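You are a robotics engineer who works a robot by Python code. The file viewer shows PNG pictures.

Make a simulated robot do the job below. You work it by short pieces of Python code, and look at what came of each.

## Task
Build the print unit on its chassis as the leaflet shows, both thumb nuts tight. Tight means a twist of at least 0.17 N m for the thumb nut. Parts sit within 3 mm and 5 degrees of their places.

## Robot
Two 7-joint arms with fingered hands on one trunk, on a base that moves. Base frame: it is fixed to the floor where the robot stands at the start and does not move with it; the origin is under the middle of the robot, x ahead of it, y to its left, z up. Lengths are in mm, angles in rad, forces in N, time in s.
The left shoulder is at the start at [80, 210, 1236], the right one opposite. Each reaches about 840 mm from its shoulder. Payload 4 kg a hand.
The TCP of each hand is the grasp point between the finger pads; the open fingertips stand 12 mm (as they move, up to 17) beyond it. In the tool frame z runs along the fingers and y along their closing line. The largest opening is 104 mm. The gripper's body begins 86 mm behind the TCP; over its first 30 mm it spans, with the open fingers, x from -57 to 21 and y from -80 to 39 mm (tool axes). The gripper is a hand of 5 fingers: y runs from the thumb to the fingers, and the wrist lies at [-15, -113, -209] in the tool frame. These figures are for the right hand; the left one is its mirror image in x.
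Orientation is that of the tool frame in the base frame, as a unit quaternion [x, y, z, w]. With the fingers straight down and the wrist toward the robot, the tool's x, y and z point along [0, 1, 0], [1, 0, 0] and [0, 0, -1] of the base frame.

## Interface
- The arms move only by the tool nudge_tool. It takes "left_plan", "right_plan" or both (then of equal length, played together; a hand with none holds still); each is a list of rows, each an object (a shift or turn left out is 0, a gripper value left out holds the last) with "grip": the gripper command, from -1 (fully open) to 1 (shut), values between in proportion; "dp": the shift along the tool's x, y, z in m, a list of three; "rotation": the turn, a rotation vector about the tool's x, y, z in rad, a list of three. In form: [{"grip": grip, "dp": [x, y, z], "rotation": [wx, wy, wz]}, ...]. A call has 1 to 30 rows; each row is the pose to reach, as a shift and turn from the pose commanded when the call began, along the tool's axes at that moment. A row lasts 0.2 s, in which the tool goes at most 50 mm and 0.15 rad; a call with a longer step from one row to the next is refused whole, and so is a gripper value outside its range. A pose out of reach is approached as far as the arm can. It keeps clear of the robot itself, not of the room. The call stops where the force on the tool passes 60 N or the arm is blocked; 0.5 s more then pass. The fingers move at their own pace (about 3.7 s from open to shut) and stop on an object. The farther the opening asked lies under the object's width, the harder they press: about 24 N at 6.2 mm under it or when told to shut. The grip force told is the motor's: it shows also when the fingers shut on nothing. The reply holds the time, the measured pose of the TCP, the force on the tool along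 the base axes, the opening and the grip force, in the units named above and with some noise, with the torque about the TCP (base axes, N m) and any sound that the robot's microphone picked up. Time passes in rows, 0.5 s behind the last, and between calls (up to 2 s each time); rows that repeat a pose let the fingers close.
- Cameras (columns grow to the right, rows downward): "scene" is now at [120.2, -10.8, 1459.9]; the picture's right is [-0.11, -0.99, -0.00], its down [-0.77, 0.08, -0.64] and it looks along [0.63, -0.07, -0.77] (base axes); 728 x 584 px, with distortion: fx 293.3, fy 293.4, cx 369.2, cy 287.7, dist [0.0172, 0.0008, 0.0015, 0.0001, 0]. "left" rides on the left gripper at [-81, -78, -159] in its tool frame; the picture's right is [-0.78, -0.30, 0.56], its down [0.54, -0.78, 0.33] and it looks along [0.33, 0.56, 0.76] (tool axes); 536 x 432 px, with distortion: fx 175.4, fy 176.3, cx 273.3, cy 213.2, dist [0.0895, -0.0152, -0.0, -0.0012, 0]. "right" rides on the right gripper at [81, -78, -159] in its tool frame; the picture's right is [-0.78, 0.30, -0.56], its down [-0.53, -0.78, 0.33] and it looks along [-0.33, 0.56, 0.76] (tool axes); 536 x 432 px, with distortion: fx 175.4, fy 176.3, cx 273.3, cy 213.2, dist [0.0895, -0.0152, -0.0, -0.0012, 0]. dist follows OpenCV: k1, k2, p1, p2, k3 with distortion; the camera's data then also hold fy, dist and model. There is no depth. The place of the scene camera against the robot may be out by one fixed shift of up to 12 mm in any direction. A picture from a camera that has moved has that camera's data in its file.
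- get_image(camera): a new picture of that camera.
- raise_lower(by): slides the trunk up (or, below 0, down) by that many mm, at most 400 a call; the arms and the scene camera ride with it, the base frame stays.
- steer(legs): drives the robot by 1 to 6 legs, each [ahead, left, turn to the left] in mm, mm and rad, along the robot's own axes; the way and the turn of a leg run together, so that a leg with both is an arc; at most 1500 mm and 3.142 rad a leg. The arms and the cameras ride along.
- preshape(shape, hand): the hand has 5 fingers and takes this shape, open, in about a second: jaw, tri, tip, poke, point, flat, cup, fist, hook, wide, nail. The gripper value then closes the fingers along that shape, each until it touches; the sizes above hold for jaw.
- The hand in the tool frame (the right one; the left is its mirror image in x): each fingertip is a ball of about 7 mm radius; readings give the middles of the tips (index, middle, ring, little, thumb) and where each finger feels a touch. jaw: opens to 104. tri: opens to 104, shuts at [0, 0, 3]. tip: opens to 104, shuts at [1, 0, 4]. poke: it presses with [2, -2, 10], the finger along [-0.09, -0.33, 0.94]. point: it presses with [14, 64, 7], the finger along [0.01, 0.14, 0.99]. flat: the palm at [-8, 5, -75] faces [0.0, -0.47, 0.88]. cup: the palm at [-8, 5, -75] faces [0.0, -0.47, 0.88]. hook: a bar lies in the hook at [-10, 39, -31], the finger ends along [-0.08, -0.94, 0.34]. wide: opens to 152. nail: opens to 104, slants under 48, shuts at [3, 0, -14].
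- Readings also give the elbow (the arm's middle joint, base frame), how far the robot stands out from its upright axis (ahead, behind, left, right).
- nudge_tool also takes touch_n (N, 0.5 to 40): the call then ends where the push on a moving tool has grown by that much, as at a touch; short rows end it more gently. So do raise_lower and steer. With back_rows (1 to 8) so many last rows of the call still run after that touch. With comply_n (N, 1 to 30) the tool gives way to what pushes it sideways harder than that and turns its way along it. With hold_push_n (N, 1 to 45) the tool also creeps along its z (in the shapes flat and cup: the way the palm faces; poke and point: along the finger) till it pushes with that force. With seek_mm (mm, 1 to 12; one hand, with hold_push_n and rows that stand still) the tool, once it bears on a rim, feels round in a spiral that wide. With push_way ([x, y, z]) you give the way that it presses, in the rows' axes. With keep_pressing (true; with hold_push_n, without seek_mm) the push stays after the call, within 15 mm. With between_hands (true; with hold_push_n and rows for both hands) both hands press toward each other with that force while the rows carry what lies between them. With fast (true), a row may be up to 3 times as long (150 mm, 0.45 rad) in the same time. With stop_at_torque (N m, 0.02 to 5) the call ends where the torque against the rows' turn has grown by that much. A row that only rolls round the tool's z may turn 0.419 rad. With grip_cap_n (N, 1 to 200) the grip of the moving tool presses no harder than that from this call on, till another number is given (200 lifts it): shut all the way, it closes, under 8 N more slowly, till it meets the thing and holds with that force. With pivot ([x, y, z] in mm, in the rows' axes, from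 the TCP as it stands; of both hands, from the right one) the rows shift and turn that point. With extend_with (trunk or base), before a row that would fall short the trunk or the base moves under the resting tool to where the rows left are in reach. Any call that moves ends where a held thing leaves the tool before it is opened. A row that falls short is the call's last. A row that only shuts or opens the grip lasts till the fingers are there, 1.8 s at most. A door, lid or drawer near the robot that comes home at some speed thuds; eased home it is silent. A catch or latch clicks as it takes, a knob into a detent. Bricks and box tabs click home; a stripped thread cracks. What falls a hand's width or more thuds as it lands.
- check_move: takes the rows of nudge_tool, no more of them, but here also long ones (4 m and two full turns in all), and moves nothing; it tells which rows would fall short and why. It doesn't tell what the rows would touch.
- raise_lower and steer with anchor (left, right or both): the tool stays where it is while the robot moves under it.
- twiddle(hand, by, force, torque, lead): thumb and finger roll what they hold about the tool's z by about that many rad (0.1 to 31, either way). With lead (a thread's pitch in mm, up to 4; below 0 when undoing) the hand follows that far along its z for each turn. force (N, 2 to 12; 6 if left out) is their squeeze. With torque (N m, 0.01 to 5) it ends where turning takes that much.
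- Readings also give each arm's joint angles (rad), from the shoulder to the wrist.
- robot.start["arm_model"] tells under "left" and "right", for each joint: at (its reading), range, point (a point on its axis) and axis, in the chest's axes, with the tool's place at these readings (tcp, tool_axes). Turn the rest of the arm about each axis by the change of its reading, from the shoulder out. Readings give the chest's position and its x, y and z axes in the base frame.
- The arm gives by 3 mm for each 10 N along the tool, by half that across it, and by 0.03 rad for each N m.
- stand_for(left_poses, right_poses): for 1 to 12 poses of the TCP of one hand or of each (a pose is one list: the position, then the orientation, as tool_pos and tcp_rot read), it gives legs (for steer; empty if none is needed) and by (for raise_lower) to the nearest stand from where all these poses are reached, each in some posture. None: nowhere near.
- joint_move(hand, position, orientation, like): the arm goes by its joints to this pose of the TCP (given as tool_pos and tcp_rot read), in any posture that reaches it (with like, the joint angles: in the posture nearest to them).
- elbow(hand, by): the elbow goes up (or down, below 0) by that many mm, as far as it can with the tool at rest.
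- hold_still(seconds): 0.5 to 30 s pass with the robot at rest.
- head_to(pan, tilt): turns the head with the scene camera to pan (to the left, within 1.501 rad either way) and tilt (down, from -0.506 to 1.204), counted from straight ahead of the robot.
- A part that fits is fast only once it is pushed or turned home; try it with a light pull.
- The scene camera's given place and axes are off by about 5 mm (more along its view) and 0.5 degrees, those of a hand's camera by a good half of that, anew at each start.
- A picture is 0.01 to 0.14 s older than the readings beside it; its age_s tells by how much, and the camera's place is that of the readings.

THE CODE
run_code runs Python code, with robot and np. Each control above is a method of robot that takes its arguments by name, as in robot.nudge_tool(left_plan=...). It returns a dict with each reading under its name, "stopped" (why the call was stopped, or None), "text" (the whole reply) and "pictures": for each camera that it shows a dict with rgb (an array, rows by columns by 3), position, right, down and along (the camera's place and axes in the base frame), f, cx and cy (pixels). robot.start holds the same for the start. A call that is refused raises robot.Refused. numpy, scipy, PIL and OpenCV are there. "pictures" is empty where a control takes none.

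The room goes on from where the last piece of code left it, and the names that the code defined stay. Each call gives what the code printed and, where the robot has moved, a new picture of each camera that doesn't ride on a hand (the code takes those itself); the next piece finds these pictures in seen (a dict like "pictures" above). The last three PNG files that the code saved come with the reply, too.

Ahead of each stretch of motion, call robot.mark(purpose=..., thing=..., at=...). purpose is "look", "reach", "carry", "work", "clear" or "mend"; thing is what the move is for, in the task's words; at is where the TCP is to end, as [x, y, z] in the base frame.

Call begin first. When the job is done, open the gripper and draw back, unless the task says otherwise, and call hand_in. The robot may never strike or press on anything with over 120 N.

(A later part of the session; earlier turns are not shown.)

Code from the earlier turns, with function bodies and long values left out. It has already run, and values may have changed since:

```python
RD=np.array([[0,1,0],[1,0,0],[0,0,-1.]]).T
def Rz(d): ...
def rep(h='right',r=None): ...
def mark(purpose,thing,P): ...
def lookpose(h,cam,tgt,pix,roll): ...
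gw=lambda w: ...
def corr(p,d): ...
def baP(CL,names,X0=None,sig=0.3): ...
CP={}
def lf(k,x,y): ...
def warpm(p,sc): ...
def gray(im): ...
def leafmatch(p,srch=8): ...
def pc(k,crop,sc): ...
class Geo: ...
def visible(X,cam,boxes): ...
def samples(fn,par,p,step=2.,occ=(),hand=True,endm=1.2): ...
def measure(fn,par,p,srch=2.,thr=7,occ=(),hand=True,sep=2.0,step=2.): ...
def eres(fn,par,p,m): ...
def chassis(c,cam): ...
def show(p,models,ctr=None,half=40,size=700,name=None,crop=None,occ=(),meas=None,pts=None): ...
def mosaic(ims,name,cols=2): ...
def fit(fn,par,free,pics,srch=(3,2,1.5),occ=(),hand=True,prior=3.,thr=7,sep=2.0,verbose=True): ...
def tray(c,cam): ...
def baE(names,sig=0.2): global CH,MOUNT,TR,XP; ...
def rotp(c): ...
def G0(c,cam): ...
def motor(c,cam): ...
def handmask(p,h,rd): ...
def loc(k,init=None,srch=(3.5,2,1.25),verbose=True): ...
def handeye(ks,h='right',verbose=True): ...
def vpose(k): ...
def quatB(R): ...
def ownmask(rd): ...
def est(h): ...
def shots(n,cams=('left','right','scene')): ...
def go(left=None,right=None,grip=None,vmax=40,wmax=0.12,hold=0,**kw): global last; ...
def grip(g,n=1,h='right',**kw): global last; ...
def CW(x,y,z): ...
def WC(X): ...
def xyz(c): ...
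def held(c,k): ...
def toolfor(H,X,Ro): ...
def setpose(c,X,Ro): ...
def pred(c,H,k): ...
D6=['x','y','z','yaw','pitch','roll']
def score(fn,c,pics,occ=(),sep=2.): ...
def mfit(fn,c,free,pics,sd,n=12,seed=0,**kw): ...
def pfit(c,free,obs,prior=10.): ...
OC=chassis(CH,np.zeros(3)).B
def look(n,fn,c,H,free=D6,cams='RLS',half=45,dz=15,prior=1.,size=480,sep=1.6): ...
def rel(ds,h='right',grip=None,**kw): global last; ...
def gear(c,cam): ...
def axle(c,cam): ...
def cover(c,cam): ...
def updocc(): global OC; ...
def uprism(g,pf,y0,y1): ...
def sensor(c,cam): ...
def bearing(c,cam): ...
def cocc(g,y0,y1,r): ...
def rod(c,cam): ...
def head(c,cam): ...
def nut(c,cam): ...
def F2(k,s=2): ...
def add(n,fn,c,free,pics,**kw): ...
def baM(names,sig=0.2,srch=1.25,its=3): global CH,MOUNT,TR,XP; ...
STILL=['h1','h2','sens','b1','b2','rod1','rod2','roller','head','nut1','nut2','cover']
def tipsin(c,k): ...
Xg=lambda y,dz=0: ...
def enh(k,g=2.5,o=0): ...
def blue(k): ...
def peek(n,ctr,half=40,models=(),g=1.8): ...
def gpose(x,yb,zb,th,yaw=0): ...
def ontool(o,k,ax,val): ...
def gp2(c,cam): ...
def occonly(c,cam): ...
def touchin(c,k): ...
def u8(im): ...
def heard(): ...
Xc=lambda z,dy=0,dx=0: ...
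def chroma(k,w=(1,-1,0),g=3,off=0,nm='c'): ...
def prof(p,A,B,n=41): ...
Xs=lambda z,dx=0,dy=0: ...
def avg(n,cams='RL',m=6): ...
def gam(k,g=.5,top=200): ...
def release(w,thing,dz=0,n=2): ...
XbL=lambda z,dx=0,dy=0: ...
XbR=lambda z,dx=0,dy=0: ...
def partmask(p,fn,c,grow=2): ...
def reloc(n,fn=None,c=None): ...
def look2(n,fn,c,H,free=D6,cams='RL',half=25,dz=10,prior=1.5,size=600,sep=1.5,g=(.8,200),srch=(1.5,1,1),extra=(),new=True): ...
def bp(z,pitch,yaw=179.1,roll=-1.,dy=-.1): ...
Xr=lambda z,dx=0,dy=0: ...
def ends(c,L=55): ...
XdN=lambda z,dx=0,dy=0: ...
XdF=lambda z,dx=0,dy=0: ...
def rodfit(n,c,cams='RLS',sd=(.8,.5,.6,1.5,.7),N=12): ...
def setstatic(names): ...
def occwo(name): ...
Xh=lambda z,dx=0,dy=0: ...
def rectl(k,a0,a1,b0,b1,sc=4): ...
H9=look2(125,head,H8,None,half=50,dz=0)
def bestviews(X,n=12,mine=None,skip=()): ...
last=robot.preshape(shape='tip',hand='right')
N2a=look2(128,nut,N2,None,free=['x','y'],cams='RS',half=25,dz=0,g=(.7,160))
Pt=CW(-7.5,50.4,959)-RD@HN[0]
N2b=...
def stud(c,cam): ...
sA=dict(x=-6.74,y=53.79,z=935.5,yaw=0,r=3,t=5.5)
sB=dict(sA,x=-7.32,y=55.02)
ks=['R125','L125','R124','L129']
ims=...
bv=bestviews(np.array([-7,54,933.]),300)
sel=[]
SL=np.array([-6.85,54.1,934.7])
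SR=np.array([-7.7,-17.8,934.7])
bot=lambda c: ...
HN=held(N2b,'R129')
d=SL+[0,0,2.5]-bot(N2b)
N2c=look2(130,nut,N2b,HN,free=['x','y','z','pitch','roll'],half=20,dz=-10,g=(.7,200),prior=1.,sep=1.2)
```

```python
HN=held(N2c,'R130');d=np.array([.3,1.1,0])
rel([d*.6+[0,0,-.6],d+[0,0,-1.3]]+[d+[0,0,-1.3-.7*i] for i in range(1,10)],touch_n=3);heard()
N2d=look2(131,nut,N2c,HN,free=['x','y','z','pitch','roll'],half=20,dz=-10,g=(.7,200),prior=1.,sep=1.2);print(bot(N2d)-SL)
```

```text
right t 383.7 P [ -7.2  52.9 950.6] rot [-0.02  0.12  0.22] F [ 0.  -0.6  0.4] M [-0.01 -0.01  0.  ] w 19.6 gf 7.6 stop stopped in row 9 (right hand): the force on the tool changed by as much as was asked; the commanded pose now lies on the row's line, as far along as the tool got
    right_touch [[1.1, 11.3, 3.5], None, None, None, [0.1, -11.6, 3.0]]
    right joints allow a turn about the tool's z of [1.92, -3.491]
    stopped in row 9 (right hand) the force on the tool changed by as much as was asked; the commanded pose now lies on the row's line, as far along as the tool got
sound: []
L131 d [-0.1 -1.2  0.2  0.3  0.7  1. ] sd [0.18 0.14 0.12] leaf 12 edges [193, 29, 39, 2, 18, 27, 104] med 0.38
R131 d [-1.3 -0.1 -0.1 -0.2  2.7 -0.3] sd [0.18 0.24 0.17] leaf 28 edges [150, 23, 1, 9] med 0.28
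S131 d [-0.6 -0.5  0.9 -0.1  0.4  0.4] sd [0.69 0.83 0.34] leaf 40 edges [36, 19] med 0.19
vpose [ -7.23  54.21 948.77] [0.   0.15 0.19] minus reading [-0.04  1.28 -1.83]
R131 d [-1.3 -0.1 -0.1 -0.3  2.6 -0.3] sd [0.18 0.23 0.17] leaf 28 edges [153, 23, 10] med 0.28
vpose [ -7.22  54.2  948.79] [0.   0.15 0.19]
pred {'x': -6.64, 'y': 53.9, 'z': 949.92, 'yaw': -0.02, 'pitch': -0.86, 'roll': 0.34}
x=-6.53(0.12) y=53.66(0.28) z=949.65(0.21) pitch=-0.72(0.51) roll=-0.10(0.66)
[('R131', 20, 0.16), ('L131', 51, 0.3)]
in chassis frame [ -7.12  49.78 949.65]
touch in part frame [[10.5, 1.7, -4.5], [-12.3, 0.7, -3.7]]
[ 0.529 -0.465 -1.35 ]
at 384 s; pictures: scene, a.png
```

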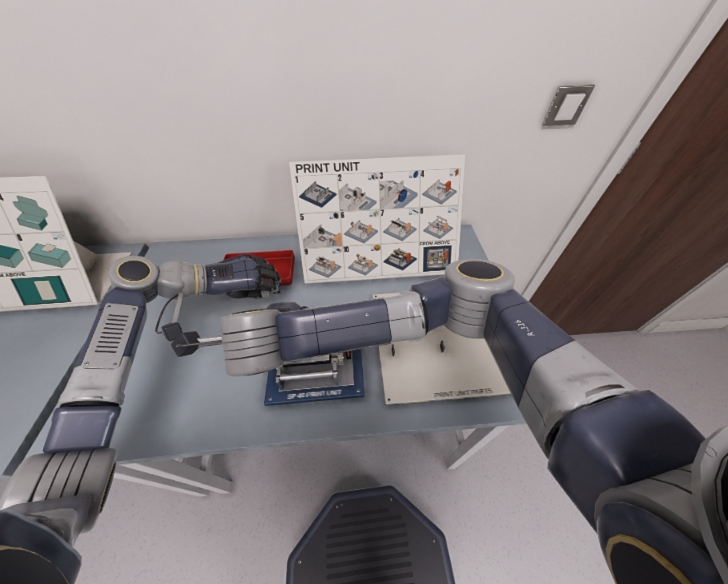

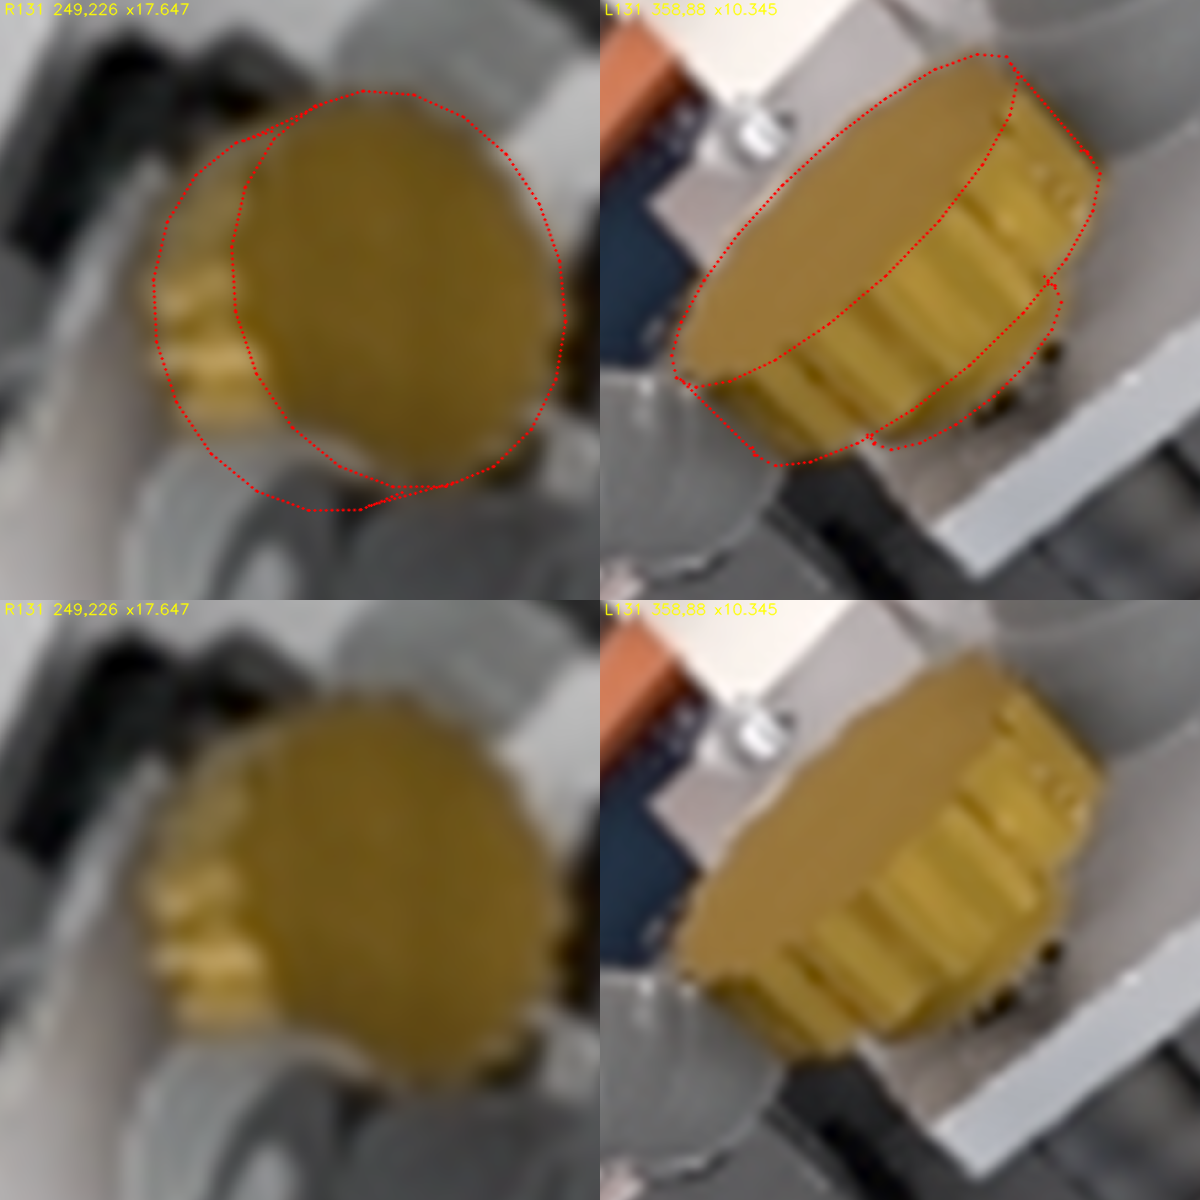

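```python
P0,R0=est('right');mark('work','thumb nut',P0-[0,0,3.3])
rel([[0,0,-.6]])
last=robot.twiddle(hand='right',by=2.0,force=6,torque=0.15,lead=1.0);rep();print(last['text'][-900:])
N2e=look2(132,nut,N2d,None,free=['x','y','z','pitch','roll'],half=24,dz=-10,g=(.7,200),prior=1.,sep=1.2);print(bot(N2e)-SL)
```

```text
right t 384.0 P [ -7.3  52.7 950.4] rot [-0.02  0.12  0.22] F [-0.6  1.7  1.7] M [ 0.03 -0.02  0.03] w 19.6 gf 8.4 stop None
    right_touch [[1.3, 11.8, 3.7], None, None, None, [-0.6, -11.6, 2.4]]
    right joints allow a turn about the tool's z of [1.92, -3.491]
right t 392.8 P [ -6.5  53.1 949.2] rot [-0.02  0.12  0.22] F [-0.2 -0.1 -0.6] M [0.03 0.   0.02] w 26.6 gf 0.1 stop None
    fingers rolled 2.025
    strokes 4
 -11.9], [0.0, -12.3, 3.1]]
left_joint angles: [0.812, 0.775, -0.876, 1.21, 1.646, -1.332, -1.581]
left_elbow: [573.6, 474.0, 1014.7]
right_tool_pos: [692.5, 172.0, 949.2]
right_tcp_rot: [0.822, 0.57, 0.001, -0.002]
right_wrist_force: [-0.2, 0.0, -0.6]
right_moment: [0.03, -0.01, 0.02]
right_width: 26.6
right_grip_force: 0.1
right_shape: tip
right_fingertips: [[7.0, 20.2, 3.9], [-8.5, -2.9, -51.3], [-25.1, -5.1, -59.6], [-37.6, -7.2, -64.6], [-6.6, -20.0, 2.1]]
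right_joint angles: [-0.145, 1.213, -1.496, 1.573, 0.564, -1.703, 1.637]
right_elbow: [528.7, -97.8, 1131.6]
trunk travel left (down, up): [-613.0, 227.0]
robot x, y, heading: [254.8, 200.4, -0.344]
stands out: [613.0, 270.0, 432.0, 282.0]
chest position: [257.2, 201.2, 1238.5]
chest axes: [[0.9408, -0.3389, -0.0027], [0.3389, 0.9408, -0.0011], [0.0029, 0.0001, 1.0]]
head pan, tilt: [-0.106, 0.878]
fingers rolled: 2.025
strokes: 4
L132 d [ 0.5 -1.1  0.5  0.9 -0.2 -0.1] sd [0.2  0.15 0.13] leaf 12 edges [199, 31, 19, 20, 32, 103] med 0.52
R132 d [-0.4 -0.4  0.1  0.3  0.9 -0.2] sd [0.18 0.24 0.16] leaf 28 edges [155, 23, 1, 6] med 0.26
S132 d [-0.5 -0.6  0.8 -0.2  0.4  0.4] sd [0.68 0.86 0.35] leaf 40 edges [36, 19] med 0.19
vpose [ -7.05  52.99 948.15] [-0.07  0.15  0.18] minus reading [-0.55 -0.09 -1.05]
R132 d [-0.4 -0.3  0.2  0.3  1.  -0.2] sd [0.18 0.24 0.16] leaf 28 edges [156, 23, 6] med 0.27
vpose [ -7.07  52.97 948.1 ] [-0.06  0.15  0.17]
pred {'x': -6.53, 'y': 53.66, 'z': 949.65, 'yaw': -0.02, 'pitch': -0.72, 'roll': -0.1}
x=-6.50(0.13) y=53.85(0.38) z=949.09(0.23) pitch=0.27(0.62) roll=-0.19(0.63)
[('R132', 28, 0.29), ('L132', 53, 0.22)]
in chassis frame [ -7.1   49.96 949.09]
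[ 0.268 -0.306 -1.911]
at 393 s; pictures: scene, a.png
```

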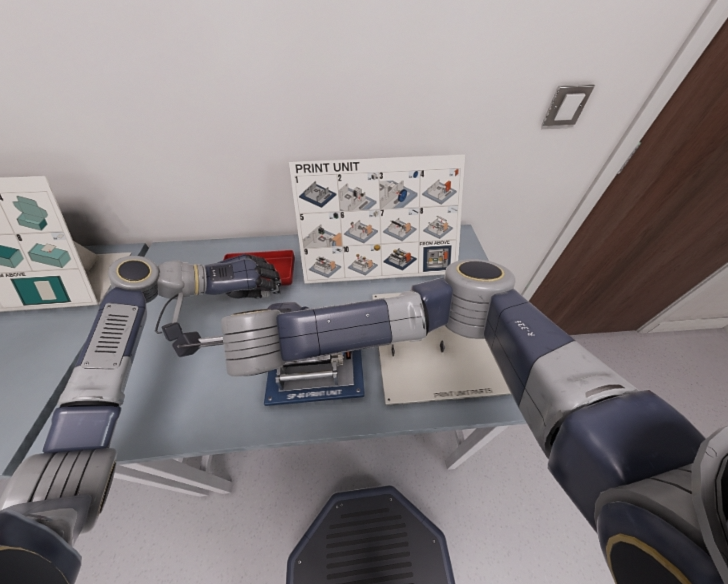

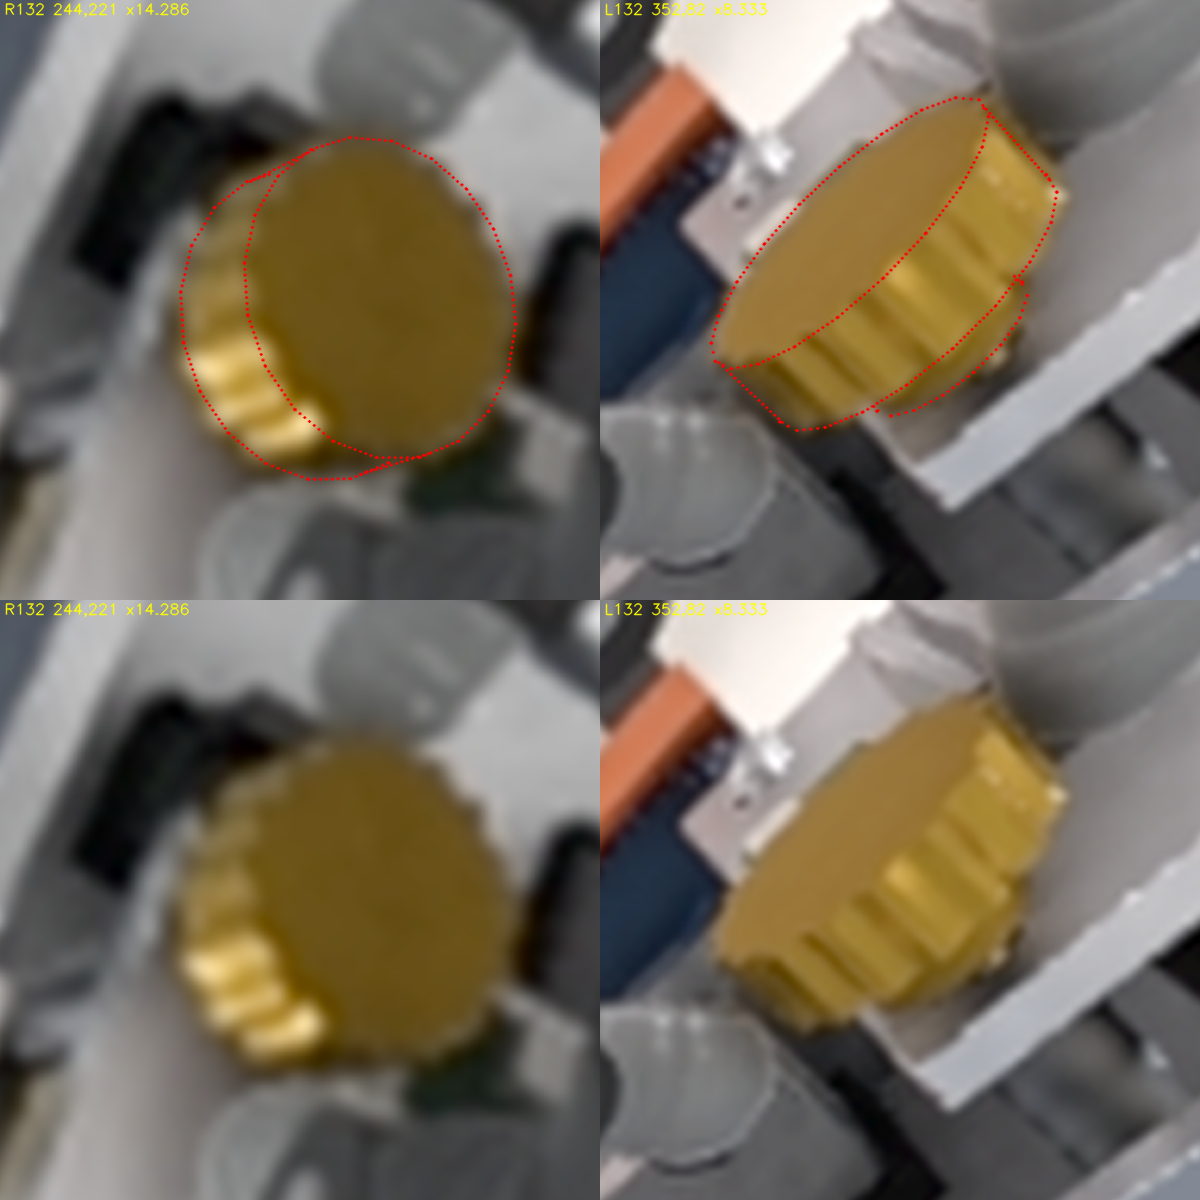

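```python
STILL.remove('head');setstatic(STILL)
for k in('L131','L132','R131','R132'):
    m=CP[k].get('mask');loc(k);CP[k]['mask']=m
ob=nut(N2e,np.array([0,0,2000.])).B
H10=mfit(head,H9,D6,[gam('L132',.8),gam('R132',.8)],[.5,.5,1.5,1,4,2],occ=list(OC)+ob,sep=1.5)
mosaic([show(gam(k,.8,200),ms,[-15,25,932],55,750,occ=list(OC)+ob) for k,ms in(('L131',[]),('L132',[]),('L131',[(head,H9)]),('L132',[(head,H9)]))],'a.png',2)
mosaic([show(gam(k,.8,200),ms,[-15,25,932],55,750,occ=list(OC)+ob) for k,ms in(('R131',[]),('R132',[]),('R132',[(head,H10)]),('L132',[(head,H10)]))],'b.png',2)
```

```text
L131 d [-0.1 -1.1  0.2  0.4  0.7  0.9] sd [0.21 0.15 0.14] leaf 12 edges [203, 29, 39, 2, 18, 27] med 0.39
L132 d [-0.1 -1.2  0.3  0.6  0.7  0.6] sd [0.21 0.15 0.13] leaf 12 edges [213, 31, 20, 21, 30] med 0.38
R131 d [-1.2 -0.2 -0.2 -0.5  2.6 -0.2] sd [0.18 0.25 0.17] leaf 28 edges [151, 23, 1] med 0.28
R132 d [-0.5 -0.3  0.2  0.4  1.  -0.3] sd [0.18 0.24 0.16] leaf 28 edges [159, 23, 1] med 0.28
110.4 [-6.99, 18.41, 930.73, 0.35, -1.79, -0.18]
110.1 [-6.98, 18.31, 930.67, 0.39, -1.79, -0.2]
110.0 [-6.97, 18.43, 930.67, 0.4, -1.88, -0.08]
x=-7.00(0.06) y=18.29(0.16) z=930.67(0.12) yaw=0.38(0.11) pitch=-1.80(0.26) roll=-0.21(0.11)
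[('L132', 125, 0.15), ('R132', 35, 0.26)]
at 393 s; pictures: a.png, b.png
```

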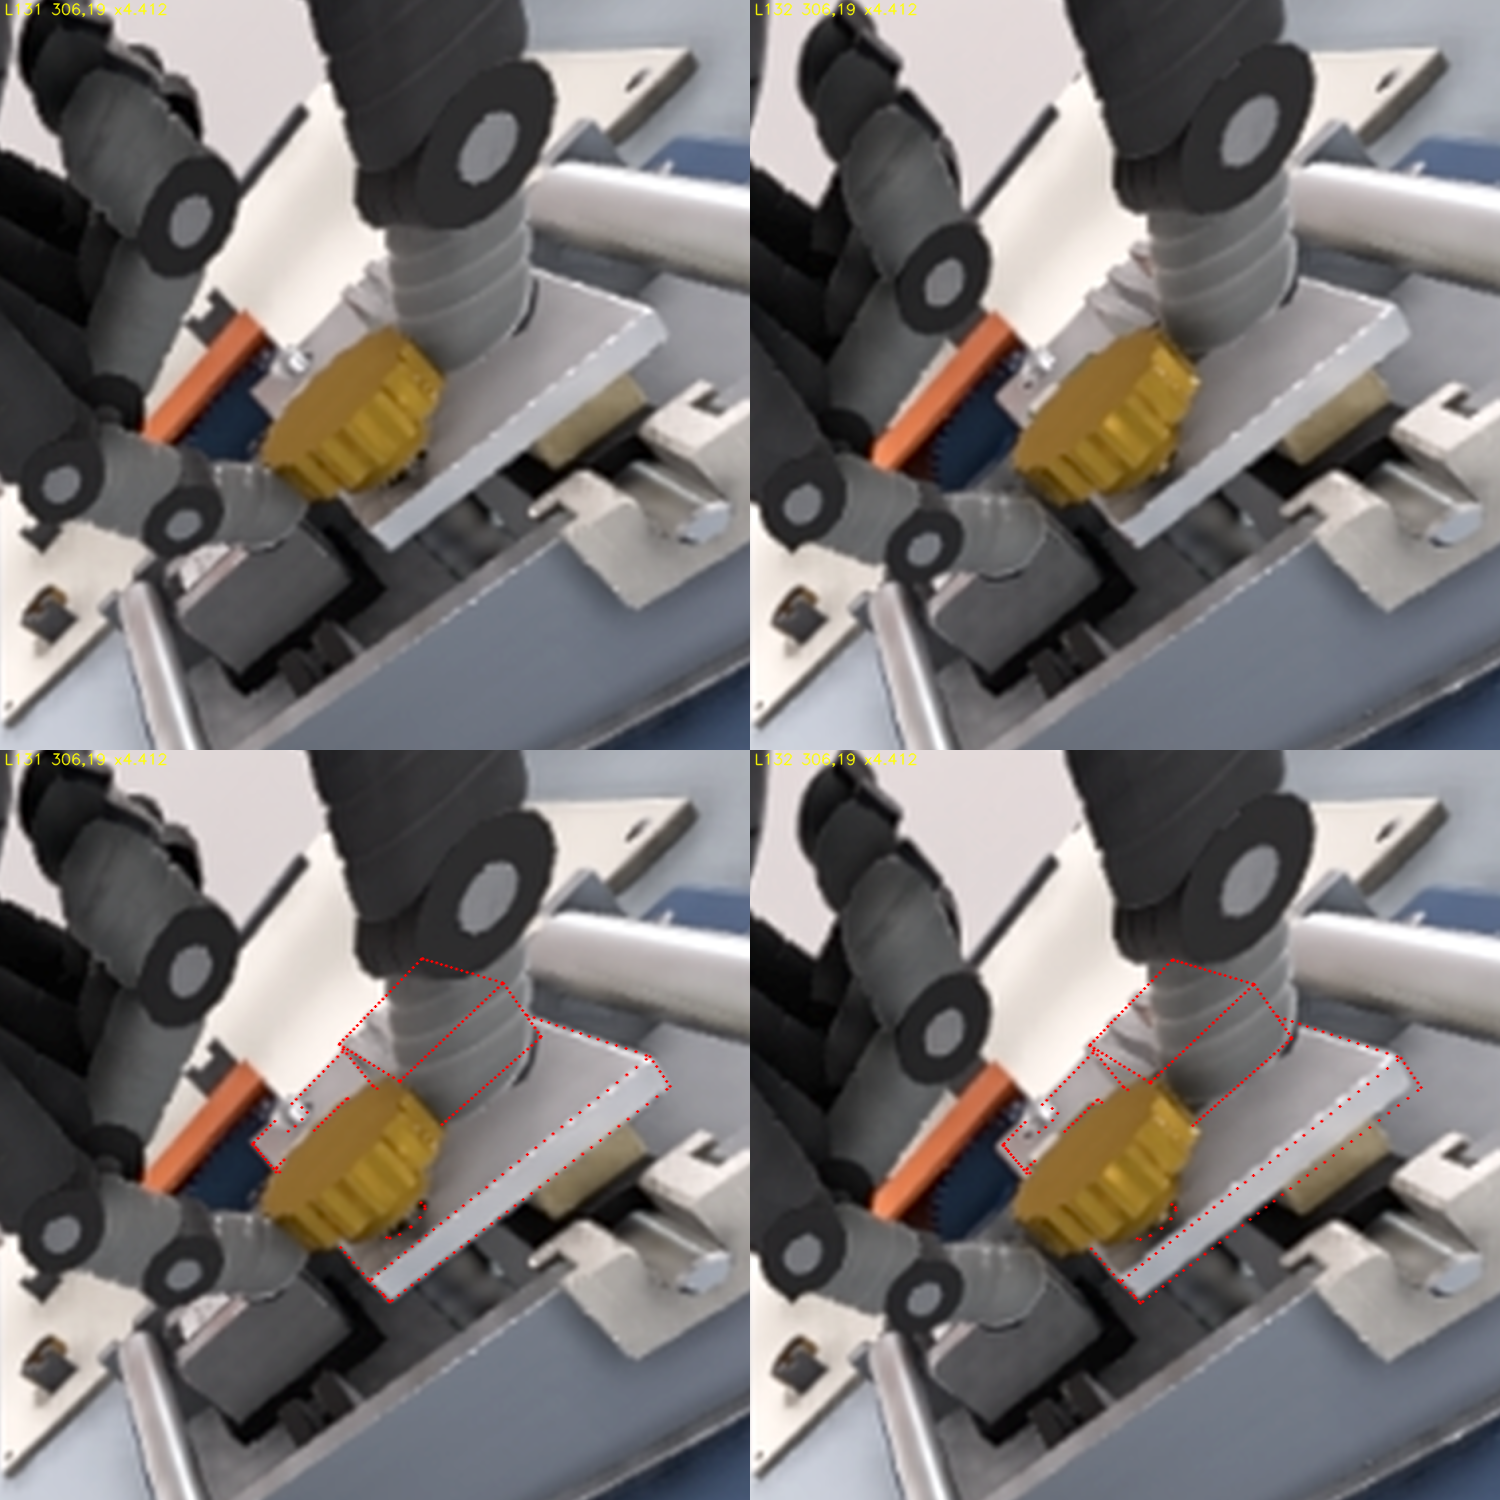

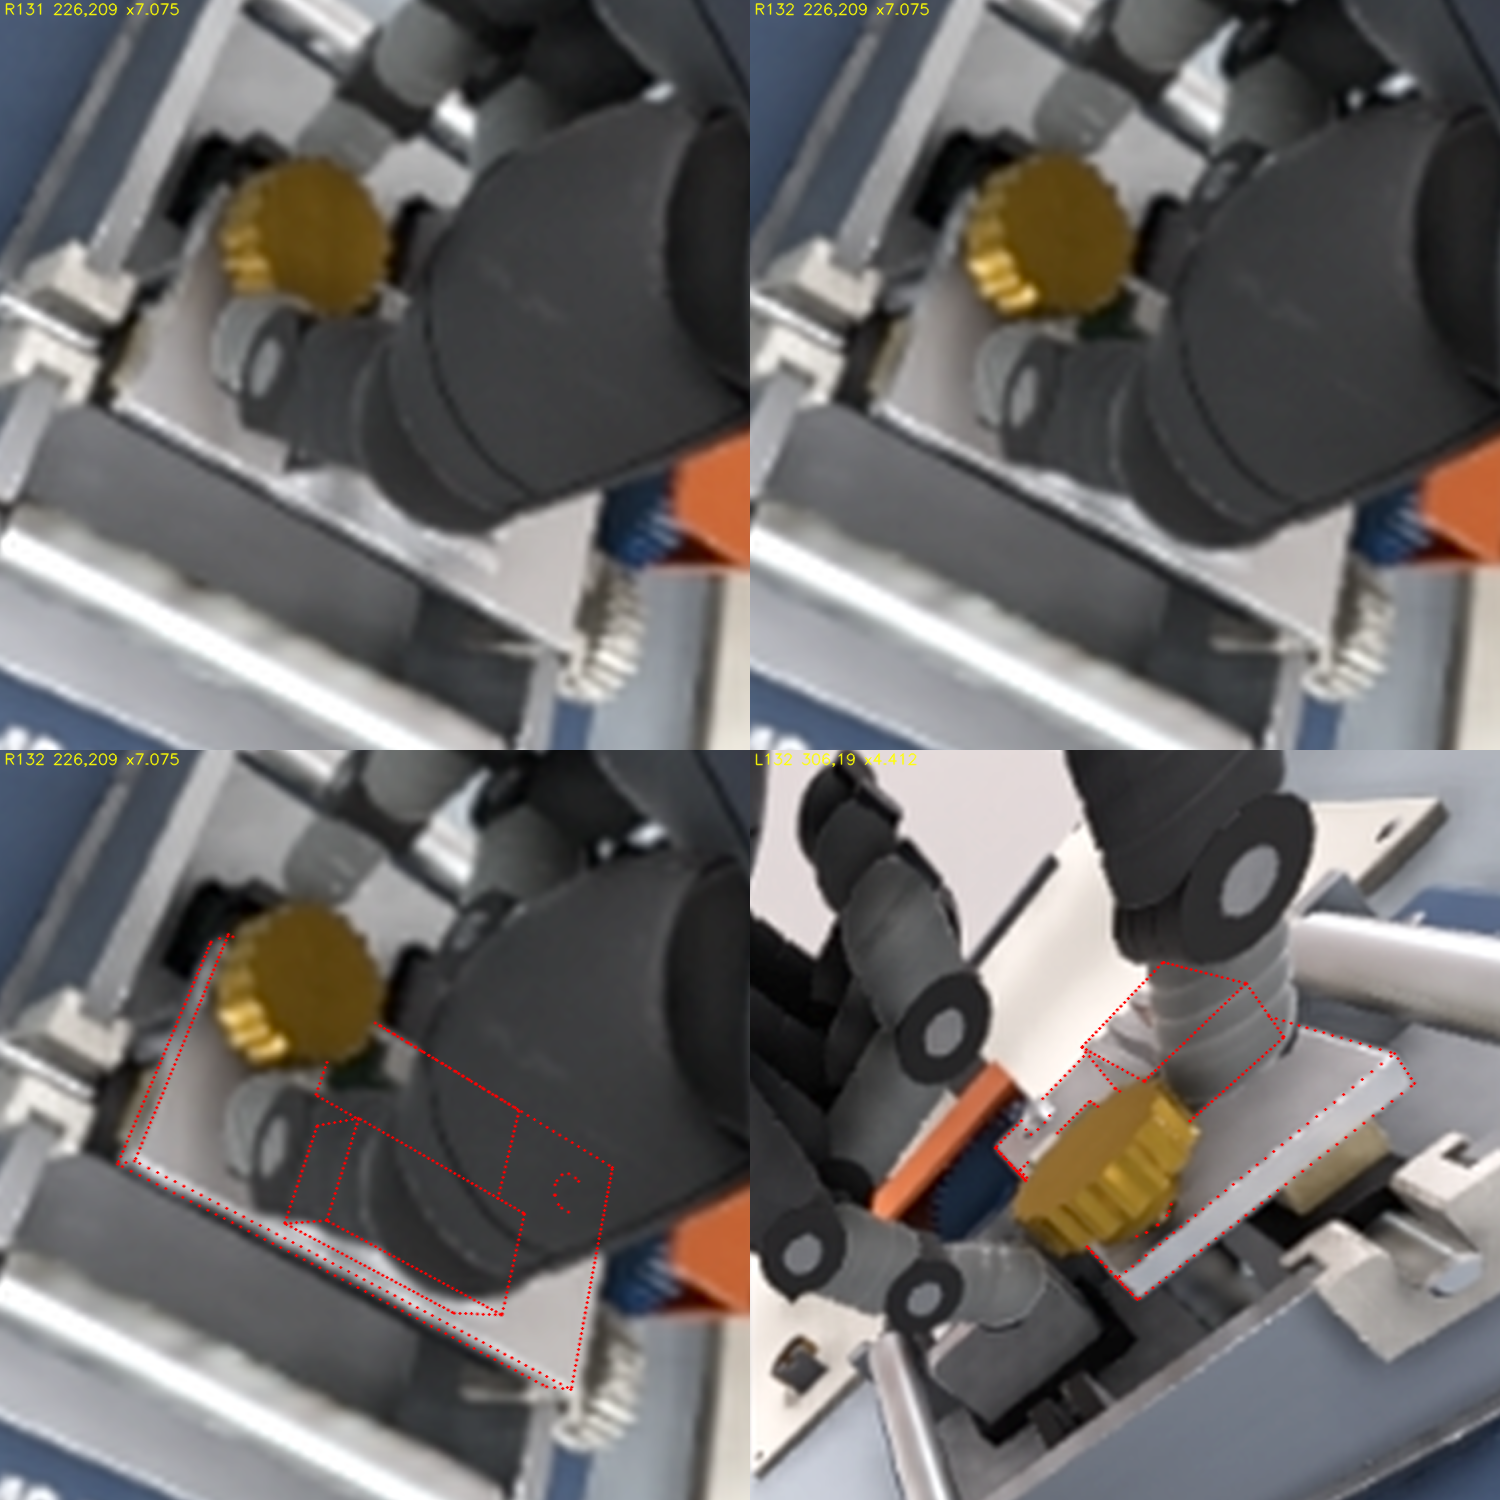

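```python
SL=np.array([-6.65,53.9,934.7])
R15=Rz(-15)@RD
go(right=[([SL[0],SL[1],949.0],R15)],wmax=.1,touch_n=4)
print(last['right_fingertips'],last.get('right_touch'))
assert last['stopped'] is None
N2f=look2(133,nut,N2e,None,free=['x','y','z','pitch','roll'],half=30,dz=-10,g=(.7,200),prior=1.,sep=1.2);print(bot(N2f)-SL);tipsin(N2f,'R133')
```

```text
right t 394.1 P [ -5.4  52.7 950.7] rot [-14.73   0.    -0.  ] F [0.6 0.2 0. ] M [ 0.   -0.01  0.01] w 28.0 gf 0.0 stop None
    right joints allow a turn about the tool's z of [1.571, -3.84]
[[0.5, 21.3, 3.6], [-7.5, -3.6, -47.2], [-24.9, -6.7, -55.1], [-35.7, -8.1, -61.5], [-0.2, -21.7, 3.6]] None
L133 d [-0.1 -1.   0.1  0.7  0.8  0. ] sd [0.21 0.17 0.13] leaf 12 edges [186, 30, 38, 2, 17, 28] med 0.39
R133 d [-0.8 -0.8 -1.3 -0.4  1.7 -0.5] sd [0.18 0.3  0.2 ] leaf 31 edges [132, 15] med 0.24
S133 d [-0.6 -0.4  0.8 -0.   0.4  0.3] sd [0.69 0.82 0.34] leaf 40 edges [42, 17] med 0.19
vpose [ -6.76  55.14 949.24] [-14.77   0.04   0.03] minus reading [-1.38  2.49 -1.46]
R133 d [-0.8 -0.8 -1.3 -0.5  1.7 -0.6] sd [0.17 0.28 0.18] leaf 31 edges [143, 14] med 0.25
vpose [ -6.76  55.12 949.23] [-14.76   0.05   0.03]
pred {'x': -6.5, 'y': 53.85, 'z': 949.09, 'yaw': -0.02, 'pitch': 0.27, 'roll': -0.19}
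x=-6.59(0.12) y=53.95(0.28) z=949.52(0.20) pitch=-0.36(0.69) roll=-1.22(0.83)
[('R133', 25, 0.2), ('L133', 48, 0.22)]
in chassis frame [ -7.19  50.06 949.52]
[ 0.164 -0.299 -1.476]
tips in part frame [[20.5, -3.7, -4.1], [-21.2, 6.6, -3.6]]
at 394 s; pictures: scene, a.png
```

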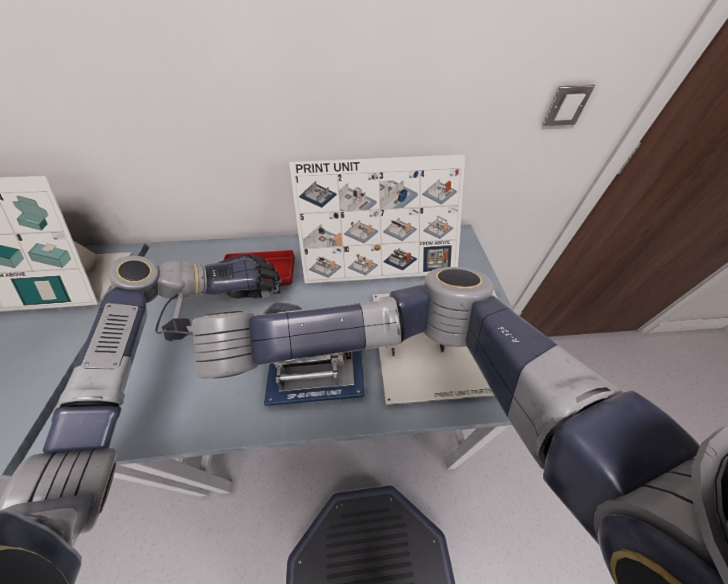

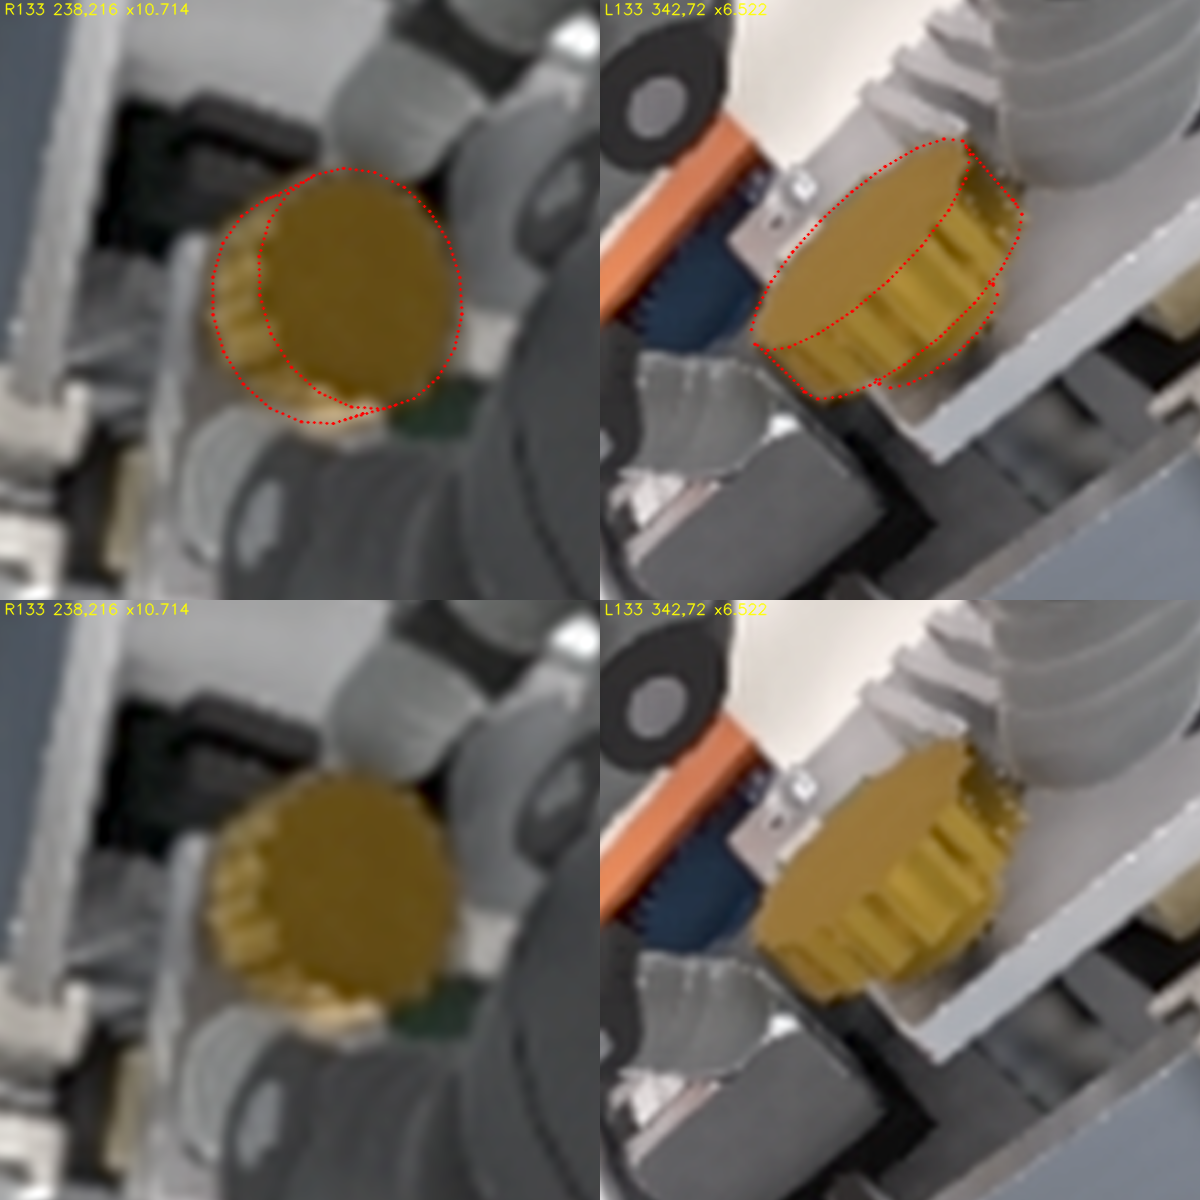

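```python
last=robot.twiddle(hand='right',by=6.3,force=7,torque=0.24,lead=1.25);rep();print(last['text'][-330:])
N2g=look2(134,nut,dict(N2f,z=N2f['z']-1),None,free=['x','y','z','pitch','roll'],half=30,dz=-10,g=(.7,200),prior=1.,sep=1.2);print(bot(N2g)-SL);tipsin(N2g,'R134')
def nutz(n,c,S): return fit(nut,dict(c,x=S[0],y=S[1],pitch=0,roll=0),['z'],[gam('L%d'%n,.7)],srch=(1.5,1,1),sep=1.2,occ=OC,verbose=False)['z']
print([round(nutz(n,c,SL),2) for n,c in((131,N2d),(132,N2e),(133,N2f),(134,N2g))])
```

```text
right t 415.0 P [ -5.4  53.4 948.5] rot [-14.73   0.    -0.  ] F [ 0.4 -0.2  0. ] M [-0.03 -0.01  0.  ] w 24.5 gf 0.1 stop None
    right_mean force [-0.74, 0.22, 0.06]
    fingers rolled 6.336
    strokes 9
27.3]
trunk travel left (down, up): [-613.0, 227.0]
robot x, y, heading: [254.8, 200.4, -0.344]
stands out: [613.0, 270.0, 432.0, 287.0]
chest position: [257.3, 201.5, 1238.5]
chest axes: [[0.9409, -0.3387, -0.0027], [0.3387, 0.9409, -0.0012], [0.003, 0.0002, 1.0]]
head pan, tilt: [-0.106, 0.878]
fingers rolled: 6.336
strokes: 9
L134 d [-0.1 -1.   0.2  0.7  0.7  0.3] sd [0.21 0.17 0.13] leaf 12 edges [190, 29, 23, 2, 18, 29] med 0.38
R134 d [-1.1  0.1  0.7 -1.1 -0.1 -1.1] sd [0.17 0.33 0.2 ] leaf 31 edges [126, 15] med 0.22
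S134 d [-0.7 -0.5  0.8 -0.1  0.5  0.5] sd [0.7  0.82 0.35] leaf 40 edges [39, 17] med 0.19
vpose [ -6.79  55.02 947.38] [-14.66   0.     0.02] minus reading [-1.36  1.65 -1.12]
R134 d [-1.1 -0.2  0.8 -1.7  0.1 -0.9] sd [0.16 0.31 0.18] leaf 31 edges [144, 14, 1] med 0.23
vpose [ -6.59  55.03 947.41] [-14.68   0.02   0.01]
pred {'x': -6.59, 'y': 53.95, 'z': 948.52, 'yaw': -0.02, 'pitch': -0.36, 'roll': -1.22}
x=-6.54(0.11) y=53.80(0.32) z=947.94(0.20) pitch=-0.61(0.65) roll=-0.80(0.67)
[('R134', 26, 0.23), ('L134', 49, 0.14)]
in chassis frame [ -7.14  49.91 947.94]
[ 0.281 -0.33  -3.054]
tips in part frame [[21.1, 2.3, -4.4], [-21.9, 1.4, -4.5]]
[np.float64(949.73), np.float64(949.42), np.float64(949.5), np.float64(947.98)]
at 415 s; pictures: scene, a.png
```

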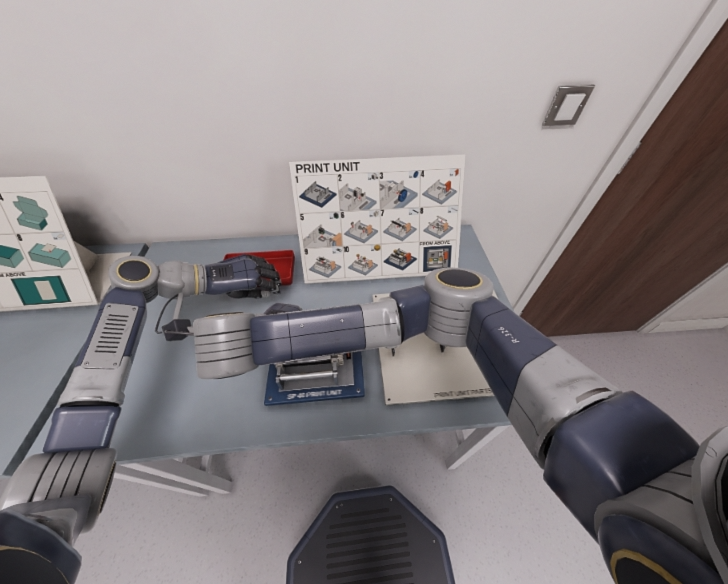

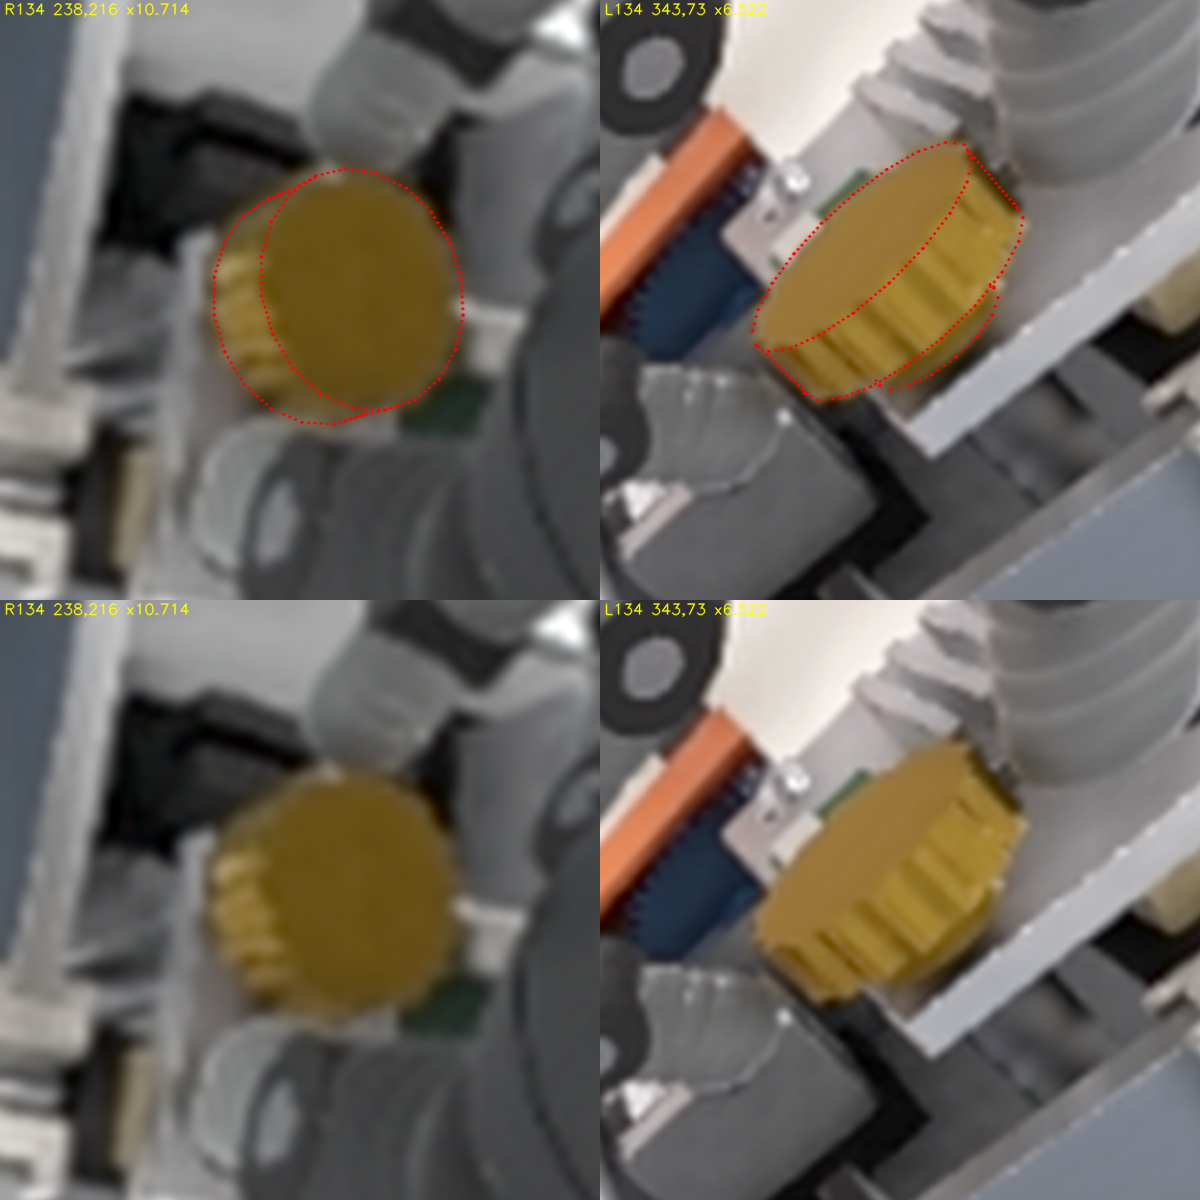

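```python
last=robot.twiddle(hand='right',by=10,force=7,torque=0.24,lead=1.4);rep();print(last['text'][last['text'].find('right_tool_pos'):])
N2h=look2(135,nut,dict(N2g,z=N2g['z']-1.2),None,free=['x','y','z','pitch','roll'],half=30,dz=-10,g=(.7,200),prior=1.,sep=1.2);print(bot(N2h)-SL);tipsin(N2h,'R135')
print(nutz(135,N2h,SL))
```

```text
right t 445.5 P [ -7.   52.5 947.1] rot [-14.73   0.    -0.  ] F [0.4 0.  0.1] M [0.   0.   0.01] w 20.9 gf 0.2 stop None
    right_mean force [-1.41, 0.75, 0.09]
    fingers rolled 10.071
    strokes 14
right_tool_pos: [691.8, 171.6, 947.1]
right_tcp_rot: [0.888, 0.46, 0.0, 0.0]
right_wrist_force: [0.4, -0.1, 0.1]
right_mean force: [-1.41, 0.75, 0.09]
right_moment: [0.0, 0.0, 0.01]
right_width: 20.9
right_grip_force: 0.2
right_shape: tip
right_fingertips: [[6.3, 20.3, 3.7], [-9.1, -3.3, -50.7], [-24.7, -6.7, -58.6], [-35.1, -8.0, -65.2], [-6.7, -19.6, 3.5]]
right_joint angles: [-0.255, 1.19, -1.433, 1.456, 0.546, -1.854, 1.817]
right_elbow: [530.5, -66.0, 1122.5]
trunk travel left (down, up): [-613.0, 227.0]
robot x, y, heading: [254.8, 200.4, -0.344]
stands out: [613.0, 270.0, 432.0, 287.0]
chest position: [257.3, 201.5, 1238.5]
chest axes: [[0.9409, -0.3387, -0.0027], [0.3387, 0.9409, -0.0012], [0.003, 0.0002, 1.0]]
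head pan, tilt: [-0.106, 0.878]
fingers rolled: 10.071
strokes: 14
L135 d [-0.2 -1.   0.1  1.   0.8 -0. ] sd [0.21 0.18 0.13] leaf 12 edges [192, 27, 24, 2, 18, 28] med 0.42
R135 d [ 0.1 -1.5  1.2 -1.   1.1 -1.8] sd [0.17 0.33 0.21] leaf 31 edges [130, 15] med 0.23
S135 d [-0.8 -0.5  0.8 -0.2  0.6  0.5] sd [0.74 0.84 0.35] leaf 40 edges [35, 17] med 0.19
vpose [ -6.68  55.19 945.68] [-14.68   0.05   0.03] minus reading [ 0.34  2.73 -1.42]
R135 d [ 0.1 -1.6  1.3 -1.2  1.3 -1.7] sd [0.17 0.31 0.2 ] leaf 31 edges [145, 14, 1] med 0.23
vpose [ -6.55  55.16 945.63] [-14.7    0.05   0.02]
pred {'x': -6.54, 'y': 53.8, 'z': 946.74, 'yaw': -0.02, 'pitch': -0.61, 'roll': -0.8}
x=-6.48(0.11) y=54.07(0.25) z=946.08(0.18) pitch=-0.21(0.64) roll=-0.21(0.60)
[('R135', 28, 0.21), ('L135', 48, 0.14)]
in chassis frame [ -7.08  50.19 946.08]
[ 0.231  0.11  -4.915]
tips in part frame [[21.1, 2.1, -4.2], [-20.7, -0.4, -3.9]]
945.9676369011426
at 446 s; pictures: scene, a.png
```

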